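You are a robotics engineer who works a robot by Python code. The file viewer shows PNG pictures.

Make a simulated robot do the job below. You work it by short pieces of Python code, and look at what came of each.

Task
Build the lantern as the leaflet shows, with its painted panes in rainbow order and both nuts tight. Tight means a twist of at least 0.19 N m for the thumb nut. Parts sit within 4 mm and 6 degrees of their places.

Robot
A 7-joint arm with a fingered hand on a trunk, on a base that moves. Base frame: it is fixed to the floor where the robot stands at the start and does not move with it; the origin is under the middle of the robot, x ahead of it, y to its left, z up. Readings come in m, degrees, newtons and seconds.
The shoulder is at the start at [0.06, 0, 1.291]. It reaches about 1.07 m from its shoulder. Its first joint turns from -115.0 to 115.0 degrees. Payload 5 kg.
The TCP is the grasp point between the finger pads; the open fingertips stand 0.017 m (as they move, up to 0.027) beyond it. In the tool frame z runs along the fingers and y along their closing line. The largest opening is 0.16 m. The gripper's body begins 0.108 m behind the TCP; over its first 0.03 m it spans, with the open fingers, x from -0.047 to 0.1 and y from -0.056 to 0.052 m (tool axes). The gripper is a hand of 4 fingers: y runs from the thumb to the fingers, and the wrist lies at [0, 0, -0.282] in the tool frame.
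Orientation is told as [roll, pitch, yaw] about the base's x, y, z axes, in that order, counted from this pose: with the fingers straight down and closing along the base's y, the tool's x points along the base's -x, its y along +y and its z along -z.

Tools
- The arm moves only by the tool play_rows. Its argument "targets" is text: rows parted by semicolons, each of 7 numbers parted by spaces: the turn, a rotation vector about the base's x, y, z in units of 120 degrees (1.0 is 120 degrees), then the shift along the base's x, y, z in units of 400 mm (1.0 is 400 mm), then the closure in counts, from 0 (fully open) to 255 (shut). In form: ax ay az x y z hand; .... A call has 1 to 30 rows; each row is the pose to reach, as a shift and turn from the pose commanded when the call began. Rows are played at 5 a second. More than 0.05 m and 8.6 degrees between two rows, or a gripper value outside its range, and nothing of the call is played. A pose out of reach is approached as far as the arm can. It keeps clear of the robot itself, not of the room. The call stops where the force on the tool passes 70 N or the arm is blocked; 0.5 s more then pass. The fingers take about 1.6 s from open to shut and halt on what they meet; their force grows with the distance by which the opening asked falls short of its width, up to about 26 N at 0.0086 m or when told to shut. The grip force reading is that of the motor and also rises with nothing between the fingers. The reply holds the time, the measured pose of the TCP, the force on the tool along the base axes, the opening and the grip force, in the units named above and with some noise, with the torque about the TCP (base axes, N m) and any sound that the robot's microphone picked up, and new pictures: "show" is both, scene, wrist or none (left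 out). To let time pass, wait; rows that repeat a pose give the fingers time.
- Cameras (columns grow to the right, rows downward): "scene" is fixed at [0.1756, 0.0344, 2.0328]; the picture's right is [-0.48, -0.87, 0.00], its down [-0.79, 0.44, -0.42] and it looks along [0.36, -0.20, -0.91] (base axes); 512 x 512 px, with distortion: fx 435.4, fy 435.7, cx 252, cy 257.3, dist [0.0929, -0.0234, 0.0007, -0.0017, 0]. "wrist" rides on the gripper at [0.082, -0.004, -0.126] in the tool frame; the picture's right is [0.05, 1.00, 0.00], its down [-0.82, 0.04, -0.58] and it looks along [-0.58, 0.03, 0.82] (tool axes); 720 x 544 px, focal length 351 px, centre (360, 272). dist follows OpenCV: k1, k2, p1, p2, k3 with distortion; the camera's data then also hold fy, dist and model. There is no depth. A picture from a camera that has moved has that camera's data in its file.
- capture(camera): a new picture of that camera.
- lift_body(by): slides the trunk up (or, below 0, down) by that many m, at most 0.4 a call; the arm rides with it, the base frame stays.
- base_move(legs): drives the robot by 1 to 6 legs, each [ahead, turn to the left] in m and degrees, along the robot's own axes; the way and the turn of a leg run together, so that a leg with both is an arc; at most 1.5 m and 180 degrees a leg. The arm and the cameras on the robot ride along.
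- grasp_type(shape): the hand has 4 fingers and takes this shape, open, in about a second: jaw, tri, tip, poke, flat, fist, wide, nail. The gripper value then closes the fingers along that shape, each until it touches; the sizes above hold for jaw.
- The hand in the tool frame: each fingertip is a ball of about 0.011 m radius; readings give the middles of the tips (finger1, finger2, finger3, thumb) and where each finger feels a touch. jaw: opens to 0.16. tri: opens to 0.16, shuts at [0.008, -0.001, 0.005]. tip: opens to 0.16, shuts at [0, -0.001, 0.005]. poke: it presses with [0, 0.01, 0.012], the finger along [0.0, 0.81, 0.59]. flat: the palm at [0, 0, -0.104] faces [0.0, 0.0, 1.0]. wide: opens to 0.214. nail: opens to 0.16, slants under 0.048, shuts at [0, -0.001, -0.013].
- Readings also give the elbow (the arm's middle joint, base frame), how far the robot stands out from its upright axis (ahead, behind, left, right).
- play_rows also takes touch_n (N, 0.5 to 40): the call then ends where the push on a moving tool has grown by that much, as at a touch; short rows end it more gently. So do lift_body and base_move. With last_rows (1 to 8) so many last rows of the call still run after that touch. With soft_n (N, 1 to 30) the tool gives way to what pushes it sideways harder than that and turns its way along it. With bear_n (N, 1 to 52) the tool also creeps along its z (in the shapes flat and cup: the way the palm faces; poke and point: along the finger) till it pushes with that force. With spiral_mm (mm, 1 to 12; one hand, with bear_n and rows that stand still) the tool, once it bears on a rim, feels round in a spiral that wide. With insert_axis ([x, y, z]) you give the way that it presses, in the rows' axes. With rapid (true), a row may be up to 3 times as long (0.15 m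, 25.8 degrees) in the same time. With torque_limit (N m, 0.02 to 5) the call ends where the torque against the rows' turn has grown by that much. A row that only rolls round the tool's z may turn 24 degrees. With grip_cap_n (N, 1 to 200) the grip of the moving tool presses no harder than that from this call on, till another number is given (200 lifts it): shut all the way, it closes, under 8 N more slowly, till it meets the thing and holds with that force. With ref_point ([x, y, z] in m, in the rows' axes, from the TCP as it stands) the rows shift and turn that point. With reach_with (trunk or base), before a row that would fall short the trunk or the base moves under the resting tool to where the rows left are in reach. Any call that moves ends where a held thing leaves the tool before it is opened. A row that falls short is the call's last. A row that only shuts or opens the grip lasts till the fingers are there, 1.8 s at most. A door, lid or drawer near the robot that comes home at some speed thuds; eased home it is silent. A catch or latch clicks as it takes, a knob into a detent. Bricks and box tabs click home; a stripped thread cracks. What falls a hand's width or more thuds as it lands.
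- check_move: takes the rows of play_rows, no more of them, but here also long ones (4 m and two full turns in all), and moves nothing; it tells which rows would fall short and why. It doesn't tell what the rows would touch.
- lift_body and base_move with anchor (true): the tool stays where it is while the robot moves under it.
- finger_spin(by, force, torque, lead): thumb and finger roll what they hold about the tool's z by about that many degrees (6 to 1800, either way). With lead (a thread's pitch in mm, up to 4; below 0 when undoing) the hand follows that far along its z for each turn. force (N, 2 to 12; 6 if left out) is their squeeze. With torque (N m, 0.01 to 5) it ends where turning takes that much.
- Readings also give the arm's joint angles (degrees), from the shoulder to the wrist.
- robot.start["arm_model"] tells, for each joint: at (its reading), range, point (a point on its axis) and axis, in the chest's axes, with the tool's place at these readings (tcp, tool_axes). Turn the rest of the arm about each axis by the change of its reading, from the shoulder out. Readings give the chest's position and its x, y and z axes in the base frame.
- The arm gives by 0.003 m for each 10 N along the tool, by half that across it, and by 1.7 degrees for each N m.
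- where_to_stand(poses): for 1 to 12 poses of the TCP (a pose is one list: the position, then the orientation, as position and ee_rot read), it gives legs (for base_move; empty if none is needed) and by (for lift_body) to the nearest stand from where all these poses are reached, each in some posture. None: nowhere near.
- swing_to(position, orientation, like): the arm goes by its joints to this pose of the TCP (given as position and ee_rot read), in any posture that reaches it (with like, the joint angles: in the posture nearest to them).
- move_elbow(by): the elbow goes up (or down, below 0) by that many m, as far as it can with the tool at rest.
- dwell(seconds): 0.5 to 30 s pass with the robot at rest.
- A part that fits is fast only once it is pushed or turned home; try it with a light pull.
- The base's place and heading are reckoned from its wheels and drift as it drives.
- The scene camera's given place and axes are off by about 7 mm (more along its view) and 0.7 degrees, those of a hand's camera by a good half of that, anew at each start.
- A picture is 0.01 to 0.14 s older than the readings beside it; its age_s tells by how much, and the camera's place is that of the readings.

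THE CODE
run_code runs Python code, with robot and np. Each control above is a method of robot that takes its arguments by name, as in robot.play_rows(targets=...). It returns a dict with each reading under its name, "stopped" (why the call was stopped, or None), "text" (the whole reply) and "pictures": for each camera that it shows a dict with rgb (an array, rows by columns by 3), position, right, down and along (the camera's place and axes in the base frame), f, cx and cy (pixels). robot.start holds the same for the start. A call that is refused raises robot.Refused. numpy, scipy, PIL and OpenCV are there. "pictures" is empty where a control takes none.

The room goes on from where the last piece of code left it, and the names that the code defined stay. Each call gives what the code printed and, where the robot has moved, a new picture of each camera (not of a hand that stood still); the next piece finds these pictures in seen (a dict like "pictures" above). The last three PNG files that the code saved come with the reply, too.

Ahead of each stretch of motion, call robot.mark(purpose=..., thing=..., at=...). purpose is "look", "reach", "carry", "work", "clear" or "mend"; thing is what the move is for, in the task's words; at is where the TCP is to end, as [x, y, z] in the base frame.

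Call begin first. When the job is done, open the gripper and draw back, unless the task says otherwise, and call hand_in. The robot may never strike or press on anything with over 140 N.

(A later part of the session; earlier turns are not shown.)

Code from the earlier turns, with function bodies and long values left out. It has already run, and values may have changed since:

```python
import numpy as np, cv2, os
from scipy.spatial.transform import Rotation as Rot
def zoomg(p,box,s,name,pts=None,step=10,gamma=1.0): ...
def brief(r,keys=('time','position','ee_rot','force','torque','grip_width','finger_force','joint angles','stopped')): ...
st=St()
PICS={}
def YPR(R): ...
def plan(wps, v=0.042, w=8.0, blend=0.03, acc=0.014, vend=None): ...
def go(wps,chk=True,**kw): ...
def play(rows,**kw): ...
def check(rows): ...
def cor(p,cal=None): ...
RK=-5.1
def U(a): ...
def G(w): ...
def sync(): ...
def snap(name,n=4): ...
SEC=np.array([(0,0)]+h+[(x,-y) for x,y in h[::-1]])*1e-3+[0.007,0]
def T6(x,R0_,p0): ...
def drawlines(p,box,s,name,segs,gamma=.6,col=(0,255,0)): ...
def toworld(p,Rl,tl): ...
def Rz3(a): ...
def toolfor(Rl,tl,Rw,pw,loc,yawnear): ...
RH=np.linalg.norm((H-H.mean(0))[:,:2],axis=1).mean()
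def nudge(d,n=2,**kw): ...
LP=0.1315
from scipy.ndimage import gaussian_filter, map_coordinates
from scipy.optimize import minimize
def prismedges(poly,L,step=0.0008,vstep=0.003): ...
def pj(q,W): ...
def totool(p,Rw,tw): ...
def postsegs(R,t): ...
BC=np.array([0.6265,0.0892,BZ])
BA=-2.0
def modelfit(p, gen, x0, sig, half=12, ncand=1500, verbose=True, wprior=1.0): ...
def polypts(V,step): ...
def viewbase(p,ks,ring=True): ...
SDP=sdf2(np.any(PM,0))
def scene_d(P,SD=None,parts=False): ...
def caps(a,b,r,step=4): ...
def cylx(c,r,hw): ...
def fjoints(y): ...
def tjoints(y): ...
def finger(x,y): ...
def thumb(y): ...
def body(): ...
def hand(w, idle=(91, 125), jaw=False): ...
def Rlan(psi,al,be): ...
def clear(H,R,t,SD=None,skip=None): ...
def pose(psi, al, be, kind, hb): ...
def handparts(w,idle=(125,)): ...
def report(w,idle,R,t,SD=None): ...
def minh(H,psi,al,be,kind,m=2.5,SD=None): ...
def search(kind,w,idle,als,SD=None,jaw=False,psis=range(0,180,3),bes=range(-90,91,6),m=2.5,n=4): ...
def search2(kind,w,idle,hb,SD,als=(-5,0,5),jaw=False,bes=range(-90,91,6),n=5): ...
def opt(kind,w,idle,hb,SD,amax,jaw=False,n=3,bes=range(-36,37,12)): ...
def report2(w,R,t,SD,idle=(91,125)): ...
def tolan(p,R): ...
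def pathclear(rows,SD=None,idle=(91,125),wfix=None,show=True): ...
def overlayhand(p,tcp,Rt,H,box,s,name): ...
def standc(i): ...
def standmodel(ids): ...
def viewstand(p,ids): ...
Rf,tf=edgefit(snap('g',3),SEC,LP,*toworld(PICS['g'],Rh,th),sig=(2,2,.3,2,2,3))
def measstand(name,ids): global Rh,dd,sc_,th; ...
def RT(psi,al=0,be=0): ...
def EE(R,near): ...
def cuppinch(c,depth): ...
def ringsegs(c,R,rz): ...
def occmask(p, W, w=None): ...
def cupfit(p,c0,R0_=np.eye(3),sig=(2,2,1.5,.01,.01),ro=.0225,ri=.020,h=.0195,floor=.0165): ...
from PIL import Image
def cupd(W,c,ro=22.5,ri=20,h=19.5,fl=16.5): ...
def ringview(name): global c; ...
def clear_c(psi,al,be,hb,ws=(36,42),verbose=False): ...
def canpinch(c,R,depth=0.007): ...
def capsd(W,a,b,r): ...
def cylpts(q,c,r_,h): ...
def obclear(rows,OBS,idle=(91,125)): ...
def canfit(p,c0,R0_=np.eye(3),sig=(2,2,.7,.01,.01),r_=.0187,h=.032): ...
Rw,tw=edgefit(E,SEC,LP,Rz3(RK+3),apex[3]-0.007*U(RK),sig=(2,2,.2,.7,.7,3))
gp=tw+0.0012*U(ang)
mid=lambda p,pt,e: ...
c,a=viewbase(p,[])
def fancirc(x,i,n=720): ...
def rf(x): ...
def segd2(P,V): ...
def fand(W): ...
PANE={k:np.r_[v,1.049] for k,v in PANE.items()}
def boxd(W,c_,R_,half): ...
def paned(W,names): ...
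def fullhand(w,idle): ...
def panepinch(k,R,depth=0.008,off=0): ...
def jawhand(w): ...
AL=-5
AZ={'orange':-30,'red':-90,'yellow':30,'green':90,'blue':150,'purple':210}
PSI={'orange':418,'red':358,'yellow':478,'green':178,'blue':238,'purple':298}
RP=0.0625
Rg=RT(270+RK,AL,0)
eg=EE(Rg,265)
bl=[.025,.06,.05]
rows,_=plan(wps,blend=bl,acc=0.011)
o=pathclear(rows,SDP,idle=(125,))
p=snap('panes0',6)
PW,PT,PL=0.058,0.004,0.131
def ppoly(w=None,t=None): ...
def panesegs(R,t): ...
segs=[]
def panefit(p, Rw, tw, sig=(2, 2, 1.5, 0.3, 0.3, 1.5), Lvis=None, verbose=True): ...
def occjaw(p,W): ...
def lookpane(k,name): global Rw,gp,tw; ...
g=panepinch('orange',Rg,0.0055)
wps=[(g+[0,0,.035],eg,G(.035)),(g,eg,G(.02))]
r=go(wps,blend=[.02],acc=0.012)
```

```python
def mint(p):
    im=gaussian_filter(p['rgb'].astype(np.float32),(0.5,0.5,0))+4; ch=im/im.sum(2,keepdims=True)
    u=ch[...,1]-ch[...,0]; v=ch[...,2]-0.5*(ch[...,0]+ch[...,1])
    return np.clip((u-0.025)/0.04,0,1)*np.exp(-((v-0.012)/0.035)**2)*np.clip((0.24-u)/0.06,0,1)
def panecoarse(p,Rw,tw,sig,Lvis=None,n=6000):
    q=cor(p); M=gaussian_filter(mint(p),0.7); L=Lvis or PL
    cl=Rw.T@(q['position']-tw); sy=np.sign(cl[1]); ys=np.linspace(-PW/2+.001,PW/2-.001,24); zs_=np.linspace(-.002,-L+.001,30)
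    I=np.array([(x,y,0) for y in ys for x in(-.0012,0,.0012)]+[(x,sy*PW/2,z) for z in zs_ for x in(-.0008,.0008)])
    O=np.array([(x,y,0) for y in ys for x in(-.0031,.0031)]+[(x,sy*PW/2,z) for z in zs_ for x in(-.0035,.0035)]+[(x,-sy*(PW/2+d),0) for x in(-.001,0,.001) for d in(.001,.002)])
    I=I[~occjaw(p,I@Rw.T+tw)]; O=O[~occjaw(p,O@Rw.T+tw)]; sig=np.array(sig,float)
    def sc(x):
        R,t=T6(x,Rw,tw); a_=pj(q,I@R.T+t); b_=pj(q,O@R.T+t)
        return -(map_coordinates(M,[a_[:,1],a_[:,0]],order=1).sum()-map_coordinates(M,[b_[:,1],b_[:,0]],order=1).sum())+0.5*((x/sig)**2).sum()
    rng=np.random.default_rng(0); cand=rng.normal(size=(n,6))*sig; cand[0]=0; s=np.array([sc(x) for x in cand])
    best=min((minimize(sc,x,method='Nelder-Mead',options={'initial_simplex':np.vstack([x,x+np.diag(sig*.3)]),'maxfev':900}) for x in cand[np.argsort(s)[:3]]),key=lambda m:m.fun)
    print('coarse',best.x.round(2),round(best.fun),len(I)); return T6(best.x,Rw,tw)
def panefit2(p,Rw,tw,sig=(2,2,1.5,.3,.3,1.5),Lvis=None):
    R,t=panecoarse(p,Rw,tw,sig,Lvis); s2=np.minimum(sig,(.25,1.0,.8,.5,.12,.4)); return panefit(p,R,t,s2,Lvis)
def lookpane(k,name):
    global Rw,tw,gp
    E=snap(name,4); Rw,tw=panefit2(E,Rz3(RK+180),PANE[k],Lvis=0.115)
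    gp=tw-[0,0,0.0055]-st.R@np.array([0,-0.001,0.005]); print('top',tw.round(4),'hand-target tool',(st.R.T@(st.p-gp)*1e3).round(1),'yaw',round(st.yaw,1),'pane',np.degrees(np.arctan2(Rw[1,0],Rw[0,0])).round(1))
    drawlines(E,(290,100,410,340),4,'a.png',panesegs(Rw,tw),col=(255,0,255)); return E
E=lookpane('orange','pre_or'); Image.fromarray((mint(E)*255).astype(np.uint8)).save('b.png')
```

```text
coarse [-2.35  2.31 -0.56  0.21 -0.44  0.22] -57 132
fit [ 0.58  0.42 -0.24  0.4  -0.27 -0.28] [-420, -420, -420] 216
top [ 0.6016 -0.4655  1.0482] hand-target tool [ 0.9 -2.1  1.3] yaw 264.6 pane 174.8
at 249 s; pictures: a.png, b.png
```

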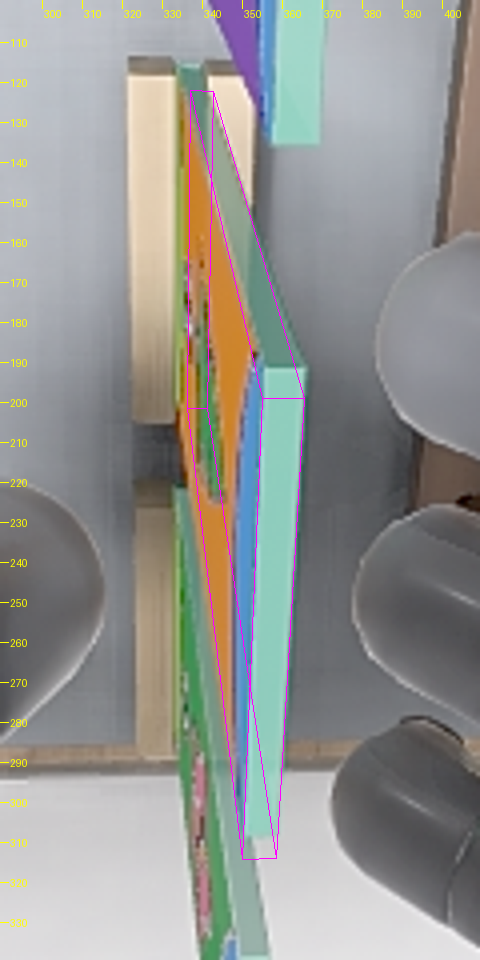

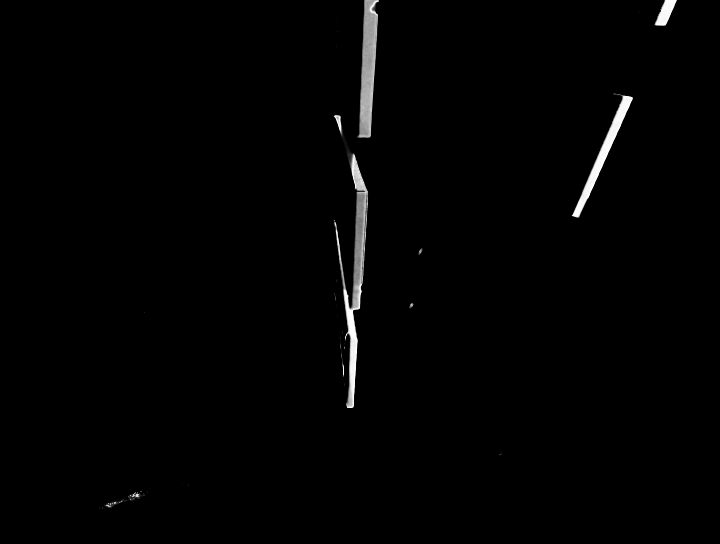

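```python
def topmap(p,Rw,tw):
    q=cor(p); M=mint(p); im=p['rgb'].astype(np.float32)
    P=np.array([(x,y,0) for x in np.linspace(-.006,.006,31) for y in np.linspace(-.02,.02,31)]); uv=pj(q,P@Rw.T+tw).round().astype(int)
    m=M[uv[:,1],uv[:,0]]>0.3; col=np.median(im[uv[m,1],uv[m,0]],0)
    return np.exp(-(np.linalg.norm(im-col,axis=2)/38)**2),col
def topfit(p,Rw,tw,sig=(2.5,2.5,1.5,1.5),n=3000):
    q=cor(p); S,col=topmap(p,Rw,tw); S=gaussian_filter(S,0.6); ys=np.linspace(-PW/2+.001,PW/2-.001,30); e=.00035
    pr=[((sx*(PT/2-e),y,0),(sx*(PT/2+e),y,0),1) for y in ys for sx in(-1,1)]+[((x,sy*(PW/2-e),0),(x,sy*(PW/2+e),0),4) for x in(-.0012,-.0004,.0004,.0012) for sy in(-1,1)]
    I=np.array([a_[0] for a_ in pr]);O=np.array([a_[1] for a_ in pr]);w=np.array([a_[2] for a_ in pr],float); sig=np.array(sig,float)
    def f(x): return T6(np.r_[x[:3],0,0,x[3]],Rw,tw)
    def sc(x,Sm):
        R,t=f(x); a_=pj(q,I@R.T+t); b_=pj(q,O@R.T+t); c_=pj(q,(I*[.4,.95,0])@R.T+t); g_=lambda u:map_coordinates(Sm,[u[:,1],u[:,0]],order=1)
        return -(w*(g_(a_)-g_(b_)+.3*g_(c_))).sum()+0.3*((x/sig)**2).sum()
    Sb=gaussian_filter(S,1.5); rng=np.random.default_rng(0); cand=rng.normal(size=(n,4))*sig; cand[0]=0; s=np.array([sc(x,Sb) for x in cand]); rs=[]
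    for x in cand[np.argsort(s)[:4]]:
        for Sm in(Sb,S): m=minimize(sc,x,args=(Sm,),method='Nelder-Mead',options={'initial_simplex':np.vstack([x,x+np.diag([.4,1,1,.5])]),'maxfev':700}); x=m.x
        rs.append(m)
    b=min(rs,key=lambda m:m.fun); print('top',b.x.round(2),[round(m.fun) for m in rs],col); return f(b.x)
def lookpane(k,name):
    global Rw,tw,gp
    E=snap(name,4); Rw,tw=topfit(E,Rz3(RK+180),PANE[k])
    gp=tw-[0,0,0.0055]-st.R@np.array([0,-0.001,0.005]); print('top',tw.round(4),'hand-target tool',(st.R.T@(st.p-gp)*1e3).round(1),'yaw',round(st.yaw,1),'pane',np.degrees(np.arctan2(Rw[1,0],Rw[0,0])).round(1))
    drawlines(E,(290,100,410,340),4,'a.png',panesegs(Rw,tw),col=(255,0,255)); return E
E=lookpane('orange','pre_or')
```

```text
top [-1.87 -0.1  -1.31  0.03] [-77, -77, -77, -77] [ 92. 167. 147.]
top [ 0.602  -0.4627  1.0477] hand-target tool [-1.9 -2.1  0.8] yaw 264.6 pane 174.9
at 249 s; pictures: a.png
```

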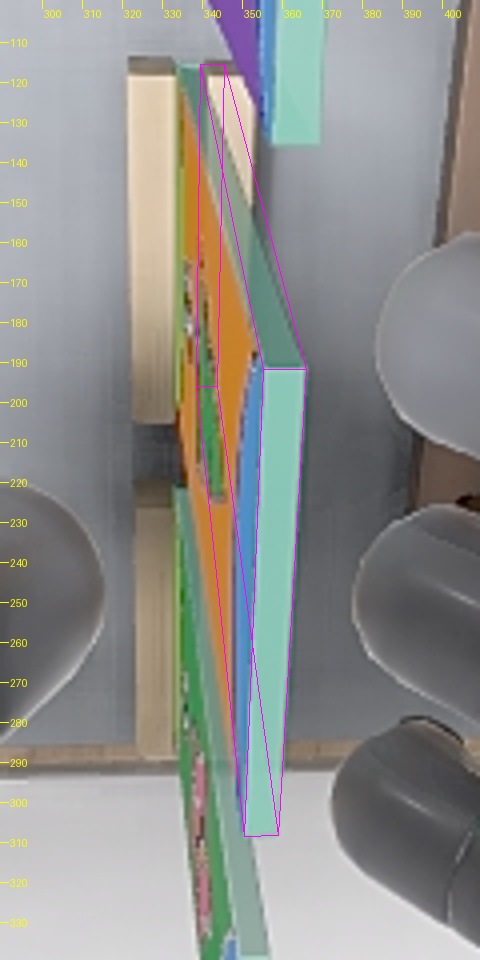

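```python
Rk=st.R.copy()
r=play([(gp,Rk,G(.012)),(gp,Rk,G(.012)),(gp,Rk,255),(gp,Rk,255)],grip_cap_n=12); sync(); brief(r); print(r.get('touch'),r['fingertips'])
E=snap('g_or',5); zoomg(E,(290,100,410,340),4,'b.png',gamma=.7)
```

```text
{'time': 251.4, 'position': [0.602, -0.462, 1.0499], 'ee_rot': [4.9, -0.1, -95.4], 'force': [-0.8, 0.6, 0.3], 'torque': [-0.02, 0.0, 0.05], 'grip_width': 0.0003, 'finger_force': 12.4, 'joint angles': [52.9, 41.8, 40.1, 102.2, -47.8, 51.3, -18.2], 'stopped': None}
[[0.0289, 0.0005, 0.0048], [0.0, -0.0008, 0.0044], [-0.0287, 0.0005, 0.0063], [-0.0002, -0.0039, 0.0045]] [[0.0297, 0.0087, 0.0059], [0.0002, 0.009, 0.0059], [-0.0297, 0.0091, 0.0068], [0.0002, -0.0147, 0.004]]
at 251 s; pictures: scene, wrist, b.png
```

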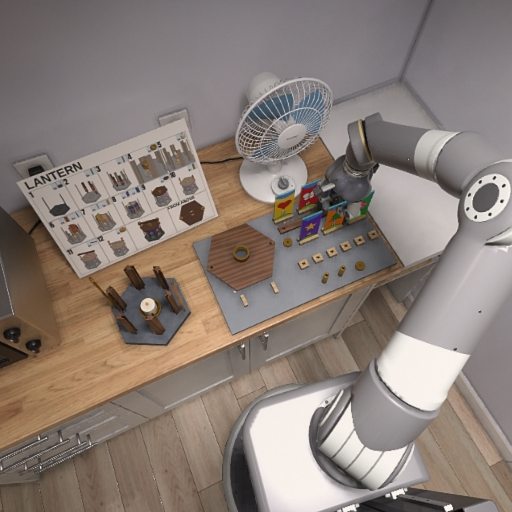

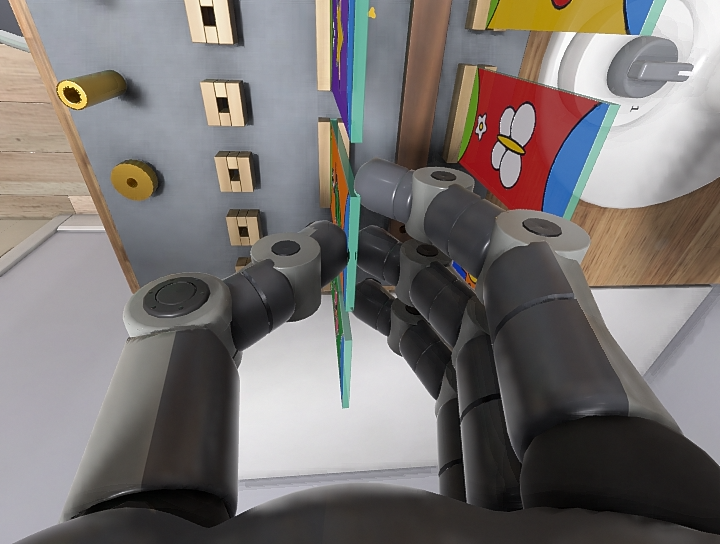

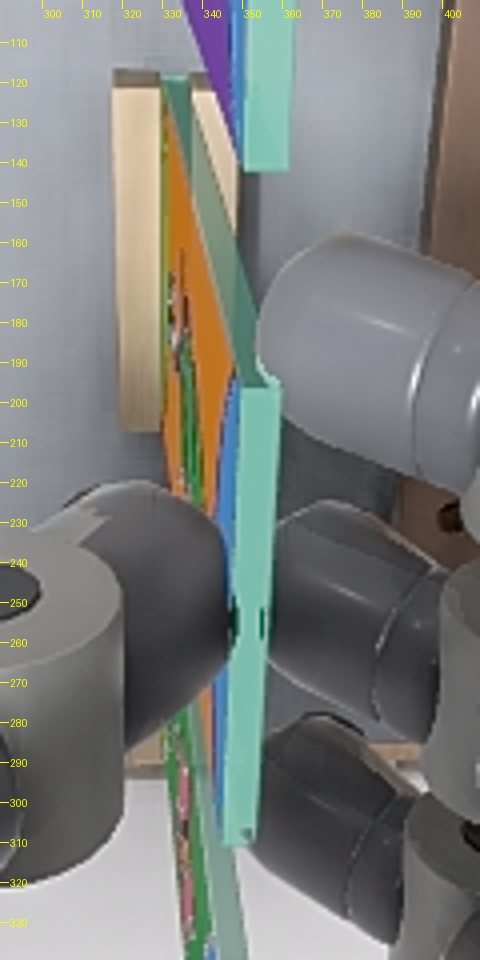

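```python
def sidefit(p,Rw,tw,sig=(1.0,2.5),Lvis=None):
    # tilt of the pane from its near side face (two long edges and the foot)
    q=cor(p); L=Lvis or PL; cl=Rw.T@(q['position']-tw); sy=np.sign(cl[1]); zz=np.linspace(-.012,-L+.001,70)
    P=np.array([(sx*PT/2,sy*PW/2,z) for z in zz for sx in(-1,1)]); T=np.tile([0,0,1.],(len(P),1))
    if not Lvis:
        Pb=np.array([(x,sy*PW/2,-L) for x in np.linspace(-.0015,.0015,16)]); P=np.vstack([P,Pb]); T=np.vstack([T,np.tile([1.,0,0],(16,1))])
    k=~occjaw(p,P@Rw.T+tw); P,T=P[k],T[k]
    # coarse: mint band
    M=gaussian_filter(np.sqrt(mint(p)),0.7); best=None
    for ry in np.arange(-3*sig[1],3*sig[1],.1):
        R,t=T6(np.array([0,0,0,0,ry,0]),Rw,tw); f=lambda x:(lambda u:map_coordinates(M,[u[:,1],u[:,0]],order=1).sum())(pj(q,np.array([(x,sy*PW/2,z) for z in zz])@R.T+t))
        s=f(-.001)+f(.001)-f(-.0035)-f(.0035)
        if best is None or s>best[0]: best=(s,ry)
    def gen(x): R,t=T6(np.array([0,0,0,x[0],x[1],0]),Rw,tw); return P@R.T+t,T@R.T
    x=modelfit(p,gen,[0,best[1]],(sig[0] if not Lvis else 1e-3,.25),half=12,ncand=600); return T6(np.array([0,0,0,x[0],x[1],0]),Rw,tw)
def panepose(p,Rw,tw,sigt=(1.2,1.5,1.5,1),sigs=(1,1.5),Lvis=None):
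    R,t=topfit(p,Rw,tw,sigt,n=1500); return sidefit(p,R,t,sigs,Lvis)
Rw,tw=panepose(E,*toworld(E,st.R.T@Rw,np.array([0,-0.0022,0.001]))); Rh,th=totool(E,Rw,tw); print('top in hand',(th*1e3).round(1),'down dir in hand',(-Rh[:,2]).round(3))
drawlines(E,(290,100,410,340),4,'a.png',panesegs(Rw,tw),col=(255,0,255))
```

```text
top [-1.18  0.35  2.   -0.42] [-67, -67, -67, -67] [ 93. 168. 147.]
fit [ 0.37 -1.86] [-318, -318, -318] 147
top in hand [-0.3 -0.9 -0.9] down dir in hand [-0.005 -0.119  0.993]
at 251 s; pictures: a.png
```

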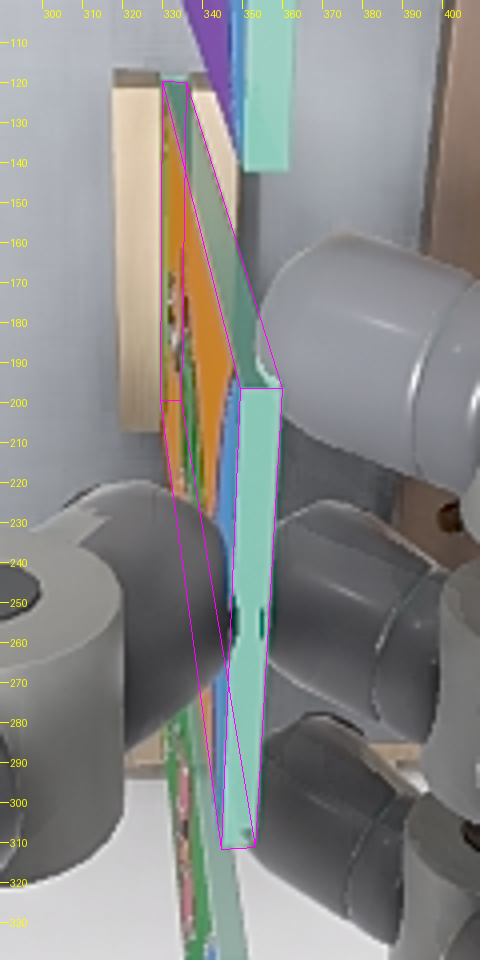

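```python
LEFT=['orange','red','yellow','green','blue','purple']; DONE=[]
PS=np.array([(0,y,z) for y in np.linspace(-.028,.028,7) for z in np.linspace(0,-.130,14)])
def overslot(k,h,c=None,a=None,d=(0,0)):
    c=BC if c is None else c; a=BA if a is None else a
    Rs=Rz3(a+AZ[k]); return toolfor(Rh,th,Rs,c+RP*U(a+AZ[k])+Rs@np.r_[d,0]+[0,0,LP+h],[0,0,-PL],PSI[k])
def carryclear(rows,k,held=True):
    out=[]; prev=(st.p,st.R,st.g)
    for row in rows:
        o=[]
        for f in(.34,.67,1):
            pp=prev[0]+(row[0]-prev[0])*f; R=Rot.from_rotvec(Rot.from_matrix(row[1]@prev[1].T).as_rotvec()*f).as_matrix()@prev[1]
            H=jawhand(2 if held else 160*(1-row[2]/255)); W=H[:,:3]@R.T*1e-3+pp; r_=H[:,3]*1e-3
            if held: W=np.vstack([W,(PS@Rh.T+th)@R.T+pp]); r_=np.r_[r_,np.full(len(PS),.002)]
            Wl=(W-BC)@Rz3(BA)*1e3; m=(np.abs(Wl[:,:2])<300).all(1)
            D=(scene_d(Wl[m],SDP,True)-r_[m]*1e3).min(1)[:2] if m.any() else [999,999]
            o.append([(fand(W)-r_).min()*1e3,(paned(W,[j for j in LEFT if j!=k])-r_).min()*1e3,*D])
        out.append(np.minimum(np.min(o,0),99)); prev=row
    out=np.array(out)
    for n_,v in zip(('fan','panes','posts','rods'),out.T): print('%-6s'%n_,v.round().astype(int).tolist())
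    return out
def setnominal():
    global Rh
    n_=Rh[:,0].copy(); yv=Rh[:,1].copy(); t=np.radians(5.5); dn=np.array([0,-np.sin(t),np.cos(t)]); yv=yv-dn*(yv@dn); yv/=np.linalg.norm(yv); Rh=np.c_[np.cross(yv,-dn),yv,-dn]
setnominal(); PSI['yellow']=118
pt,e=overslot('orange',0.015); print(pt,e)
p0=st.p.copy()
wps=[(p0+[0,0,.15],None,255),(p0+[0.02,0.12,.19],(300,0,5.5),255),(pt+[0,-0.03,.025],e,255),(pt,e,255)]
bl=[.03,.06,.02]
rows,_=plan(wps,blend=bl,acc=0.009,w=8.4); print(len(rows)); o=carryclear(rows,'orange'); print(check(rows)[:200])
```

```text
[0.6785 0.0563 1.2029] [418.2302   0.       5.5   ]
27
fan    [99, 99, 98, 98, 98, 99, 94, 88, 86, 87, 90, 96, 99, 99, 99, 99, 99, 99, 99, 99, 99, 99, 99, 99, 99, 99, 99]
panes  [12, 14, 19, 19, 19, 14, 27, 37, 45, 52, 62, 75, 81, 93, 99, 99, 99, 99, 99, 99, 99, 99, 99, 99, 99, 99, 99]
posts  [99, 99, 99, 99, 99, 99, 99, 99, 99, 99, 99, 99, 99, 99, 99, 99, 99, 99, 99, 99, 79, 59, 47, 41, 29, 18, 14]
rods   [99, 99, 99, 99, 99, 99, 99, 99, 99, 99, 99, 99, 99, 99, 99, 99, 99, 99, 99, 99, 99, 89, 81, 80, 79, 81, 82]
every row is in reach
fingertips at the last pose, as now bent (base frame): [[0.654, 0.037, 1.198], [0.67, 0.063, 1.198], [0.686, 0.088, 1.197], [0.69, 0.051, 1.198]]
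at 251 s; pictures: scene, wrist
```

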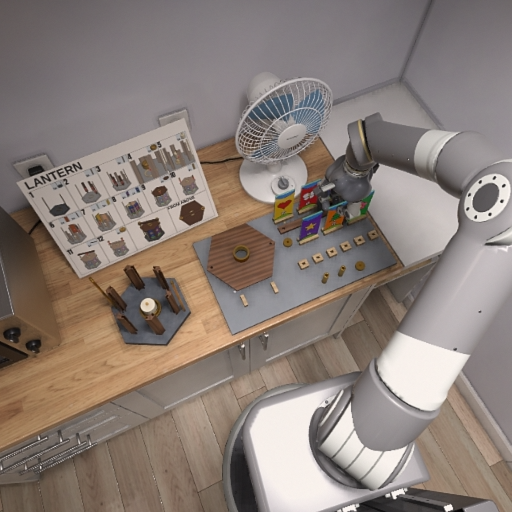

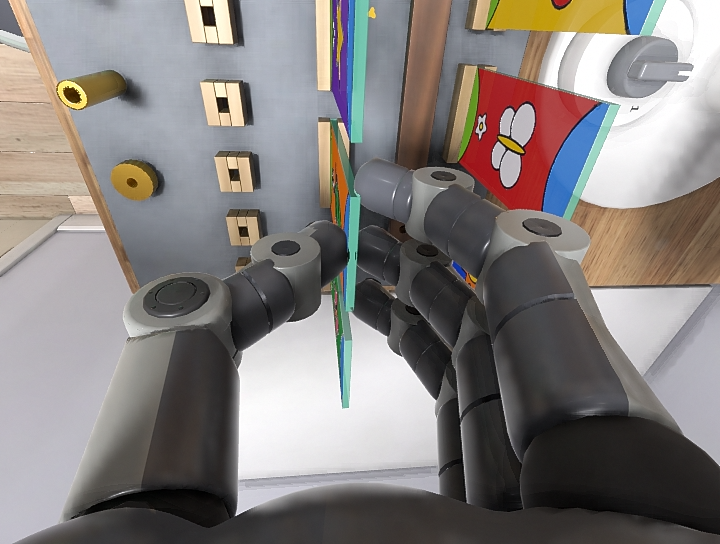

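```python
wps[0]=(p0+[0,0,.175],None,255); wps[1]=(p0+[0.02,0.12,.195],(300,0,5.5),255)
robot.mark(purpose='carry',thing='orange pane',at=list(pt-[0,0,.13]))
r=go(wps,blend=bl,acc=0.009,w=8.4); sync(); brief(r); print(r.get('touch'),(st.p-pt)*1e3)
p=snap('or1',6); zoomg(p,(280,70,420,340),3.6,'b.png',gamma=.7)
```

```text
{'time': 257.4, 'position': [0.6779, 0.0567, 1.2015], 'ee_rot': [5.2, -0.3, 58.2], 'force': [-0.3, 0.0, -0.9], 'torque': [0.0, -0.02, -0.04], 'grip_width': 0.0002, 'finger_force': 12.2, 'joint angles': [10.6, 47.5, 67.5, 85.7, -66.9, 92.8, -129.7], 'stopped': None}
[[0.0278, 0.0013, 0.0056], [0.0, -0.0006, 0.0059], [-0.0287, -0.0003, 0.0058], [0.0, -0.0039, 0.0051]] [ 0.0711  0.8698 -0.2815]
at 257 s; pictures: scene, wrist, b.png
```

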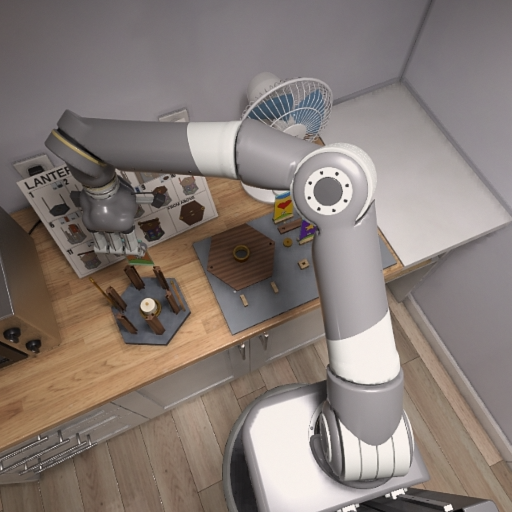

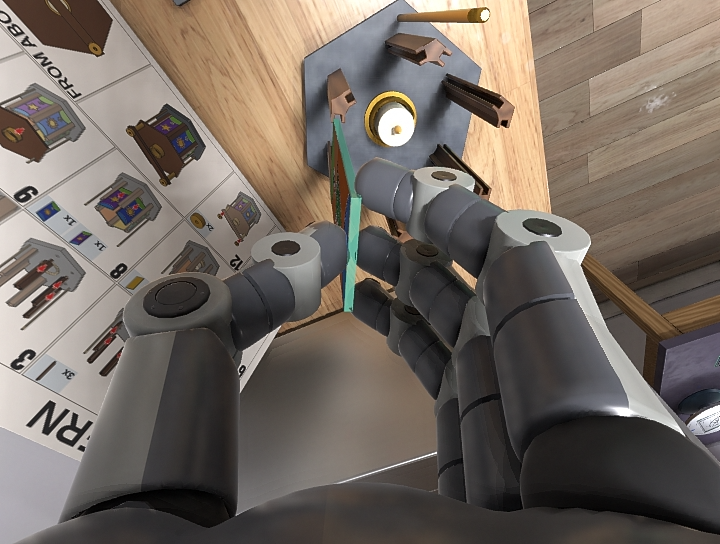

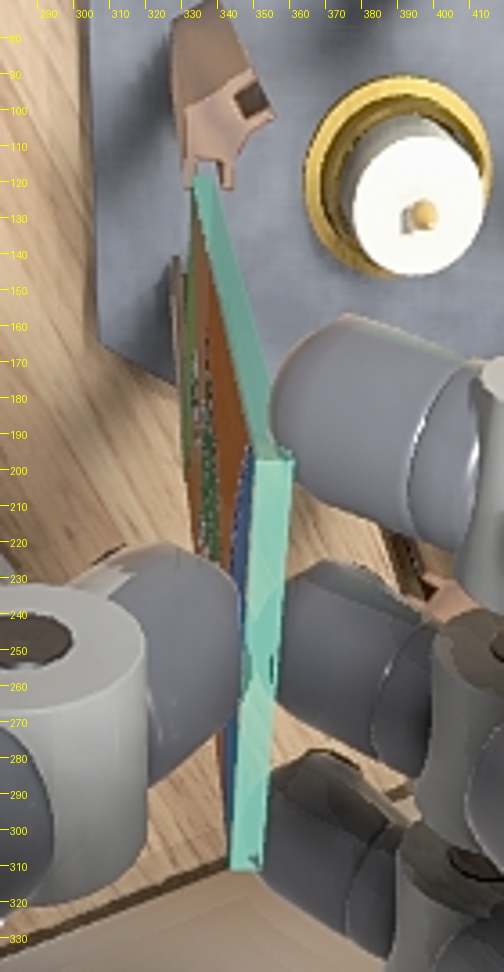

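```python
GRV=np.array([-0.0022,0.0055,0]); LEAN={k:np.zeros(3) for k in range(6)}; LEAN[0]=np.array([-.0005,.0002,0]); LEAN[5]=np.array([-.0003,-.0004,0]); LEAN[1]=np.array([-.0003,0,0]); LEAN[2]=np.array([-.0003,-.0002,0]); LEAN[3]=np.array([-.0005,-.0001,0]); LEAN[4]=np.array([-.0006,.0003,0])
def postfit(p,k,c,a):
    R0_=Rz3(a+60*k); t0=c+RH*U(a+60*k)+[0,0,LP]; q=cor(p)
    P,T=polypts(np.c_[SEC,np.zeros(len(SEC))],0.0005); W=P@R0_.T+t0; vis=~occjaw(p,W)
    if 'pane' in p:
        Rw_,tw_=p['pane']; d=q['position']-W; s=np.linspace(0,1,400); Q=((W[:,None]+d[:,None]*s[None,:,None])-tw_)@Rw_
        vis&=~((np.abs(Q[...,0])<PT/2+.0007)&(np.abs(Q[...,1])<PW/2+.0007)&(Q[...,2]<0)&(Q[...,2]>-PL-.0005)).any(1)
    if vis.mean()<0.4: return None
    P,T=P[vis],T[vis]
    def gen(x): R=Rz3(a+60*k+x[3]); return P@R.T+t0+x[:3]*1e-3,T@R.T
    x=modelfit(p,gen,np.zeros(4),(1.2,1.2,.3,1.5),half=8,ncand=800,verbose=False); return Rz3(a+60*k+x[3]),t0+x[:3]*1e-3,x,vis.mean()
def measpane(k,name,Lvis=None,sigs=(.6,1.2),snapit=True):
    global Rh,th,c,a,p,Rf,tf
    p=snap(name,6) if snapit else PICS[name]
    c,a=viewbase(p,[]); Rf,tf=panepose(p,*toworld(p,Rh,th),sigt=(1,1,.8,1),sigs=sigs,Lvis=Lvis); Rh,th=totool(p,Rf,tf); p['pane']=(Rf,tf)
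    kn=((AZ[k]-30)//60)%6; kf=(kn+1)%6; fits={j:postfit(p,j,c,a) for j in range(6)}
    print('posts',{j:(f[2].round(1).tolist(),round(f[3],1)) for j,f in fits.items() if f})
    Rs=Rz3(a+AZ[k]); Rn_,tn_=fits[kn][:2]; gn=tn_+Rn_@GRV
    dn=tn_-(c+RH*U(a+60*kn)+[0,0,LP])-LEAN[kn]
    gf=c+RH*U(a+60*kf)+[0,0,LP]+Rz3(a+60*kf)@(GRV*[1,-1,1])+LEAN[kf]+dn
    bn=tf+Rf@[0,-PW/2,-PL]; bf=tf+Rf@[0,PW/2,-PL]
    en=Rs.T@(bn-gn)*1e3; ef=Rs.T@(bf-gf)*1e3; m=(en+ef)/2
    print('corner-groove (out,along,up): near',en.round(2),'far',ef.round(2),'mean',m.round(2),'pane rot',Rot.from_matrix(Rs.T@Rf).as_rotvec(degrees=True).round(2),'top in hand',(th*1e3).round(1))
    u=pj(cor(p),bn).round().astype(int); box=(u[0]-30,u[1]-35,u[0]+30,u[1]+25)
    drawlines(p,box,12,'a.png',panesegs(Rf,tf)+postsegs(Rn_,tn_)[:1],col=(255,0,255),gamma=.8); zoomg(p,box,12,'b.png',gamma=.8)
    return dict(en=en,ef=ef,m=m,Rs=Rs,gn=gn,gf=gf,yaw=np.degrees((ef[0]-en[0])/58))
M_=measpane('orange','or1',snapit=False)
```

```text
fit [-0.64  2.    0.68  0.06] [-523, -523, -523] 276
top [-0.05  1.11 -1.59 -1.06] [-65, -65, -65, -65] [112. 179. 155.]
fit [-0.44 -0.82] [-264, -264, -264] 146
posts {1: ([2.4, 1.3, 0.1, -0.1], np.float64(0.5)), 3: ([0.2, -0.4, -0.0, -0.2], np.float64(1.0)), 4: ([-0.3, -0.1, -0.1, -0.0], np.float64(1.0)), 5: ([0.4, 0.0, -0.0, 1.6], np.float64(0.9))}
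corner-groove (out,along,up): near [ 2.69  0.32 12.62] far [ 4.22 -1.52 12.37] mean [ 3.45 -0.6  12.49] pane rot [-0.26 -1.   -1.18] top in hand [-1.5 -1.   0.7]
at 257 s; pictures: a.png, b.png
```

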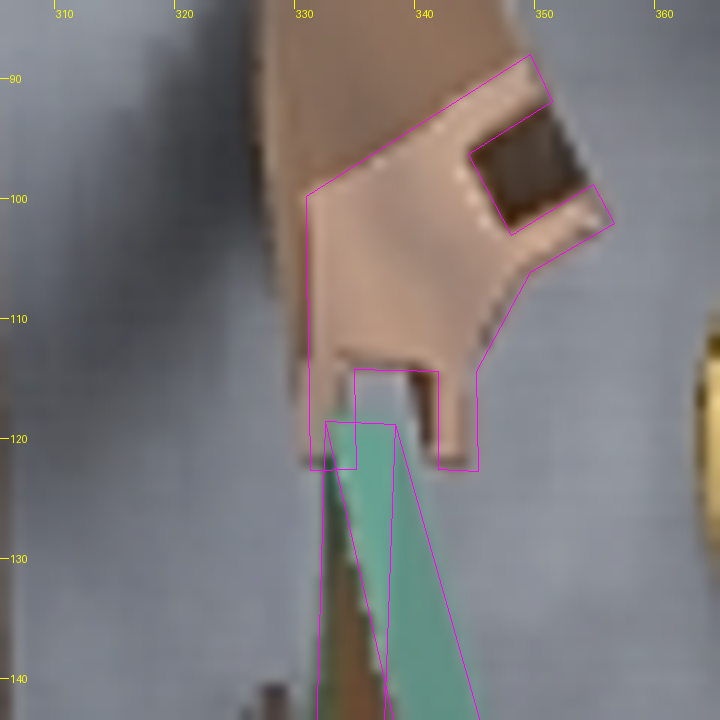

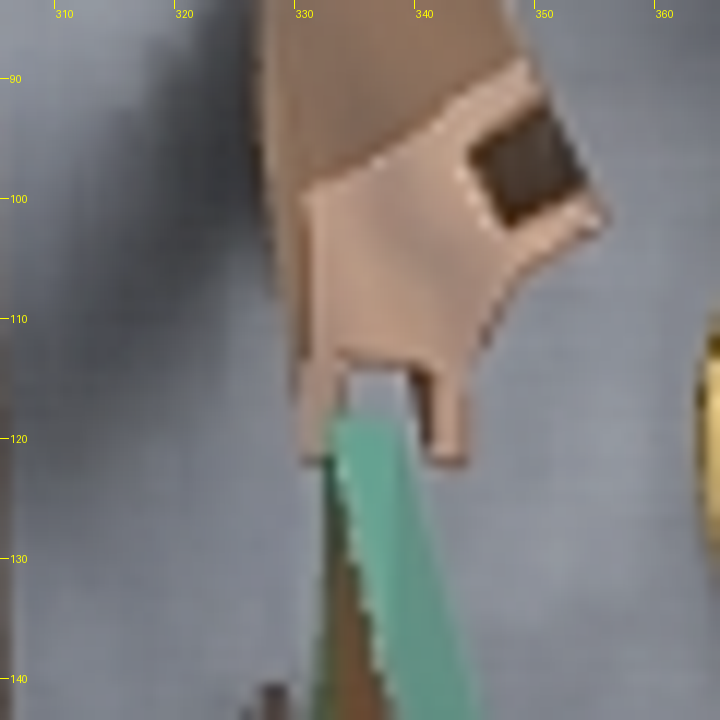

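```python
def postfit(p,k,c,a):
    R0_=Rz3(a+60*k); t0=c+RH*U(a+60*k)+[0,0,LP]; q=cor(p)
    P,T=polypts(np.c_[SEC,np.zeros(len(SEC))],0.0005); N=np.c_[T[:,1],-T[:,0],0*T[:,0]]; W=P@R0_.T+t0; vis=~occjaw(p,W)
    uv=pj(q,W); vis&=(uv[:,0]>4)&(uv[:,0]<715)&(uv[:,1]>4)&(uv[:,1]<480)
    if 'pane' in p:
        Rw_,tw_=p['pane']; d=q['position']-W; s=np.linspace(0,1,400); Q=((W[:,None]+d[:,None]*s[None,:,None])-tw_)@Rw_
        vis&=~((np.abs(Q[...,0])<PT/2+.0007)&(np.abs(Q[...,1])<PW/2+.0007)&(Q[...,2]<0)&(Q[...,2]>-PL-.0005)).any(1)
    if vis.mean()<0.6: return None
    P,N=P[vis],N[vis]; im=np.sqrt(p['rgb'].astype(np.float32)/255)
    def samp(X):
        u=pj(q,X); return np.stack([map_coordinates(im[...,j],[u[:,1],u[:,0]],order=1) for j in range(3)],1)
    col=np.median(samp(np.array([(x,y,0) for x in np.linspace(-.003,.003,5) for y in np.linspace(-.003,.003,5)])@R0_.T+t0),0)
    u0=uv.min(0).astype(int)-12; u1=uv.max(0).astype(int)+12; u0=np.maximum(u0,0); sub=im[u0[1]:u1[1],u0[0]:u1[0]]
    f_=sub[...,0]-sub[...,2]; g_=sub.mean(2); S=np.clip(f_/(col[0]-col[2]),0,1)*np.clip((g_/col.mean()-.6)/.4,0,1)
    def sc(x):
        R=Rz3(a+60*k+x[2]); t=t0+np.r_[x[:2],0]*1e-3; o=0
        for e in(.0003,.0006):
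            ui=pj(q,(P-N*e)@R.T+t)-u0; uo=pj(q,(P+N*e)@R.T+t)-u0; o+=(map_coordinates(S,[ui[:,1],ui[:,0]],order=1)-map_coordinates(S,[uo[:,1],uo[:,0]],order=1)).sum()
        return -o+.3*((x/[1.2,1.2,1.5])**2).sum()
    g=[(sc(np.array([x,y,0.])),x,y) for x in np.arange(-3,3.1,.5) for y in np.arange(-3,3.1,.5)]; _,x,y=min(g); x=np.array([x,y,0.])
    m=minimize(sc,x,method='Nelder-Mead',options={'initial_simplex':np.vstack([x,x+np.diag([.3,.3,1])])}); x=m.x
    return Rz3(a+60*k+x[2]),t0+np.r_[x[:2],0]*1e-3,x,vis.mean()
M_=measpane('orange','or1',snapit=False)
```

```text
fit [-0.64  2.    0.68  0.06] [-523, -523, -523] 276
top [-0.03  0.07 -0.19  0.02] [-69, -69, -69, -69] [113. 179. 155.]
fit [-0.07 -0.02] [-265, -265, -265] 147
posts {3: ([-0.1, -0.6, 0.6], np.float64(1.0)), 4: ([-0.1, -0.4, -0.4], np.float64(1.0)), 5: ([0.5, -0.3, 0.7], np.float64(0.9))}
corner-groove (out,along,up): near [ 2.4   0.44 12.47] far [ 3.99 -1.41 12.14] mean [ 3.19 -0.49 12.3 ] pane rot [-0.33 -1.02 -1.16] top in hand [-1.5 -1.   0.9]
at 257 s; pictures: a.png, b.png
```

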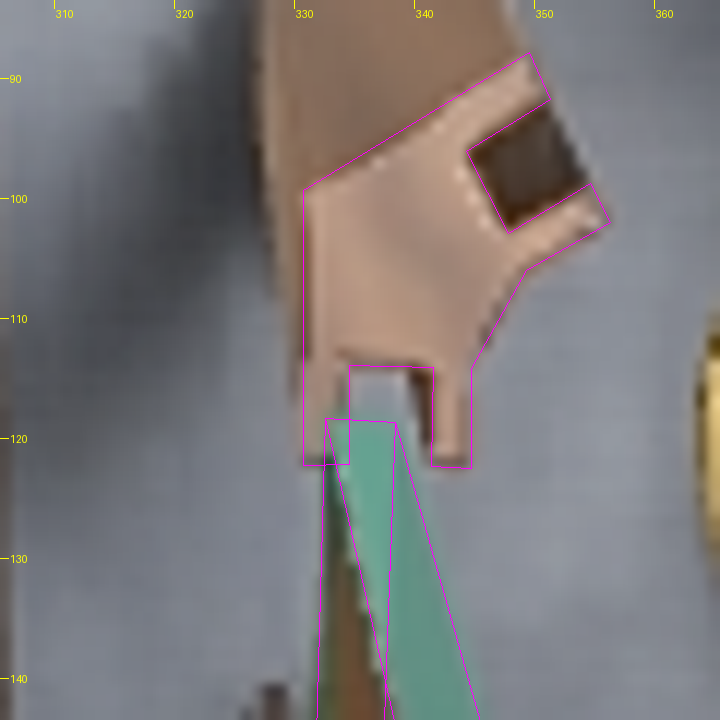

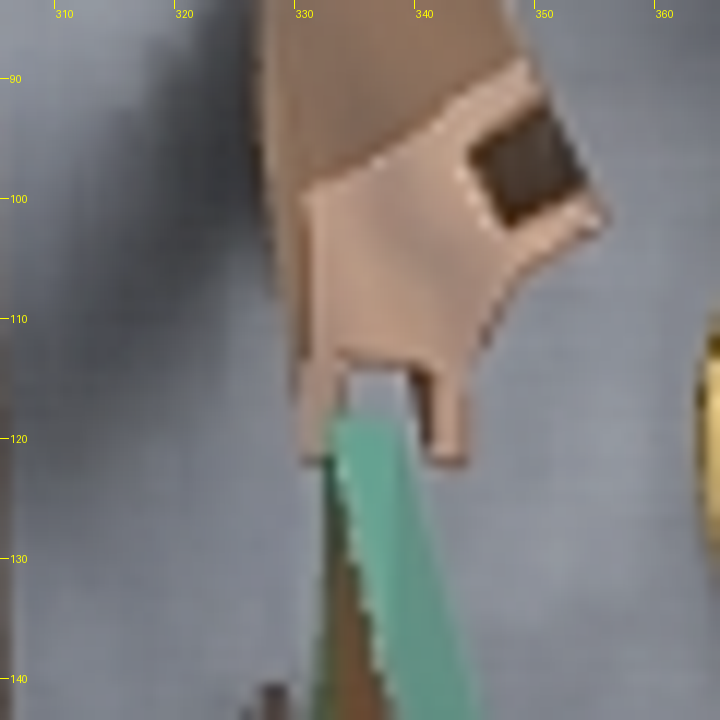

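```python
def slotpose(k,M_,h):
    d=M_['gf']-M_['gn']; Rs=Rz3(np.degrees(np.arctan2(d[1],d[0]))-90)
    return toolfor(Rh,th,Rs,(M_['gf']+M_['gn'])/2+[0,0,h],[0,0,-PL],PSI[k])
pt,e=slotpose('orange',M_,0.003); print((pt-st.p)*1e3,e)
r=go([(pt,e,255)],acc=0.006,chk=False); sync(); print((st.p-pt)*1e3,YPR(st.R),r['force'],r['touch'])
M_=measpane('orange','or2')
```

```text
[-0.8646  0.1513 -9.2732] [419.7169  -0.5371   6.327 ]
[-0.6493  0.7348  1.0414] [59.9933 -0.1304  6.4935] [0.2, -0.5, -0.9] [[0.0278, 0.0004, 0.0046], [0.0001, -0.0008, 0.0053], [-0.0296, 0.0002, 0.0063], [-0.0003, -0.0034, 0.0047]]
fit [0.29 1.76 0.54 0.01] [-533, -533, -533] 276
top [ 0.03 -0.19  0.24  0.  ] [-72, -72, -72, -72] [117. 185. 160.]
fit [-0.44 -0.25] [-272, -271, -271] 147
posts {3: ([-0.1, -0.6, 0.4], np.float64(1.0)), 4: ([-0.3, -0.2, -0.4], np.float64(1.0)), 5: ([0.2, 0.0, 0.6], np.float64(0.8))}
corner-groove (out,along,up): near [-1.06 -1.27  4.86] far [-1.36 -3.12  3.99] mean [-1.21 -2.2   4.43] pane rot [-0.85 -0.1   0.72] top in hand [-1.3 -1.   0.6]
at 258 s; pictures: scene, wrist, a.png, b.png
```

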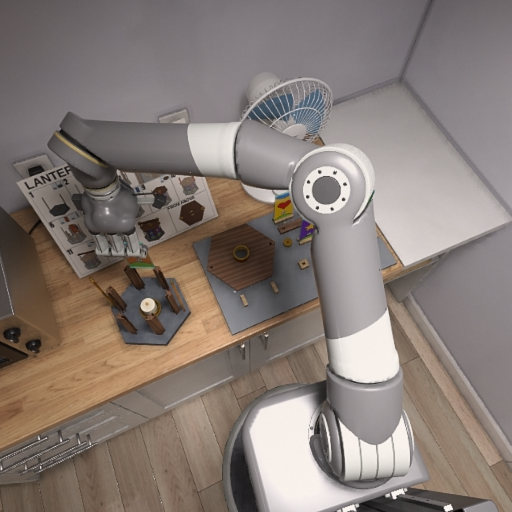

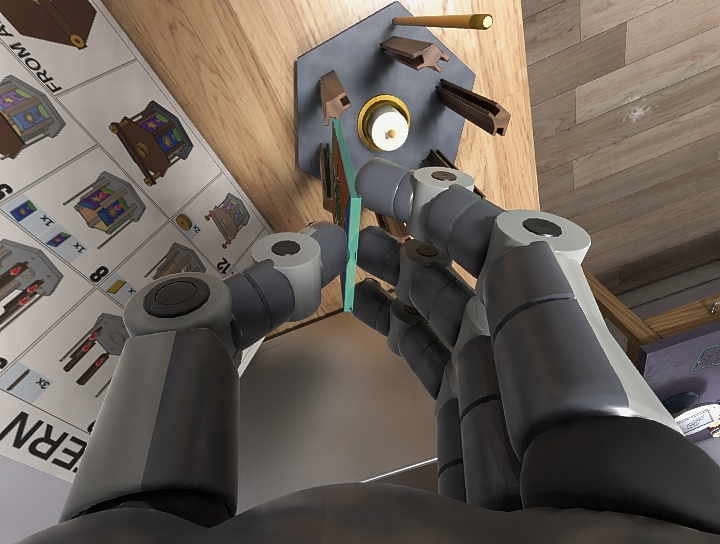

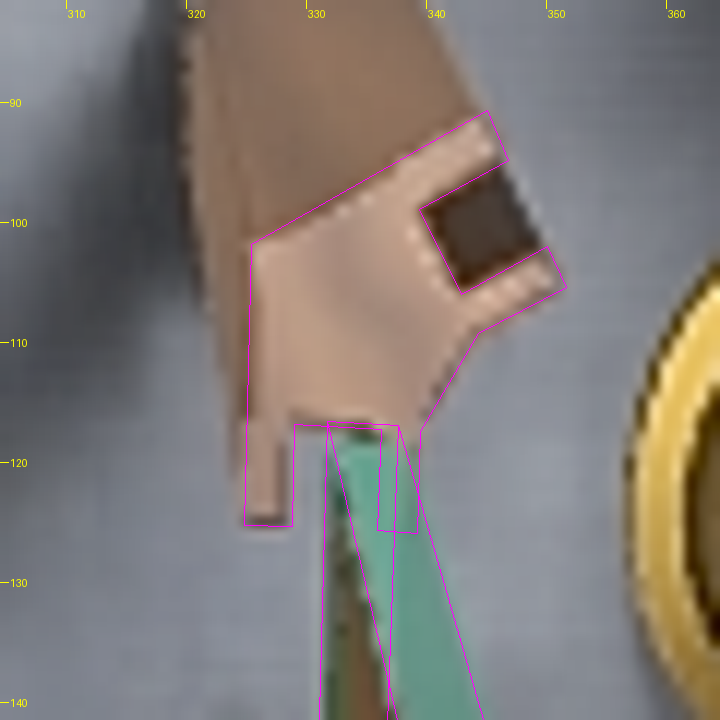

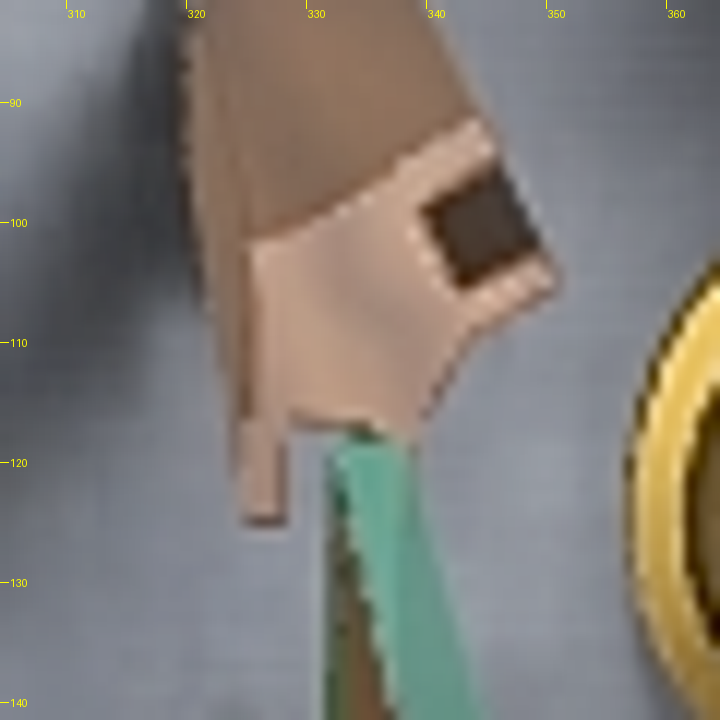

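```python
def footfit(p,Rw,tw):
    # tilt about the width axis from the mint band close to the foot
    q=cor(p); im=p['rgb'].astype(np.float32); ch=(im[...,1]-im[...,0])/(im.sum(2)+12); sy=np.sign((Rw.T@(q['position']-tw))[1])
    zz=np.linspace(-PL+.006,-PL+.045,14); xs=np.arange(-.008,.00801,.0001); out=[]
    for z in zz:
        u=pj(q,np.c_[xs,np.full(len(xs),sy*PW/2),np.full(len(xs),z)]@Rw.T+tw); v=map_coordinates(ch,[u[:,1],u[:,0]],order=1); out.append(v)
    return xs,np.array(out)
Rh1,th1=totool(PICS['or1'],*PICS['or1']['pane']); Rh,th=Rh1.copy(),th1.copy()
M_=measpane('orange','or2',sigs=(1e-3,.6),snapit=False)
xs,V=footfit(p,Rf,tf); print((V.mean(0)[::5]*100).round().astype(int))
d=-M_['Rs']@np.r_[M_['m'][:2]+[-0.2,0],0]; d[2]=-2.2
nudge(d,n=2); M_=measpane('orange','or3',sigs=(1e-3,.6))
```

```text
fit [0.29 1.76 0.54 0.01] [-533, -533, -533] 276
top [ 0.03 -0.19  0.24  0.  ] [-72, -72, -72, -72] [117. 185. 160.]
fit [-0.  -0.1] [-270, -270, -270] 147
posts {3: ([-0.1, -0.6, 0.4], np.float64(1.0)), 4: ([-0.3, -0.2, -0.4], np.float64(1.0)), 5: ([0.2, -0.0, 0.4], np.float64(0.9))}
corner-groove (out,along,up): near [-1.44 -0.21  4.62] far [-1.73 -2.06  4.21] mean [-1.58 -1.13  4.41] pane rot [-0.41  0.05  0.72] top in hand [-1.3 -1.   0.6]
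[ 1  1  1  1  1  1  1  1  1  2  2  5  8 12 14 15 16 16 15 12  9  5  0  0  1  1  0 -2 -2 -2 -2 -1  0]
asked [ 2.1  0.  -2.2] moved [ 2.2  2.1 -1.2] [10.0, 48.8, 67.0, 84.9, -66.8, 93.1, -131.9] [-0.2, 0.7, -0.2] None
fit [-0.91  2.75  0.25  0.08] [-520, -520, -520] 276
top [ 0.01 -0.04  0.04  0.  ] [-73, -73, -73, -73] [111. 175. 151.]
fit [-0.   -0.01] [-268, -268, -268] 148
posts {3: ([-0.1, -0.4, 0.6], np.float64(1.0)), 4: ([-0.1, -0.1, -0.5], np.float64(1.0)), 5: ([0.5, 0.1, 0.8], np.float64(0.9))}
corner-groove (out,along,up): near [0.56 2.12 3.74] far [0.29 0.27 3.3 ] mean [0.43 1.19 3.52] pane rot [-0.44  0.09  0.67] top in hand [-1.3 -1.   0.6]
at 259 s; pictures: scene, wrist, a.png, b.png
```

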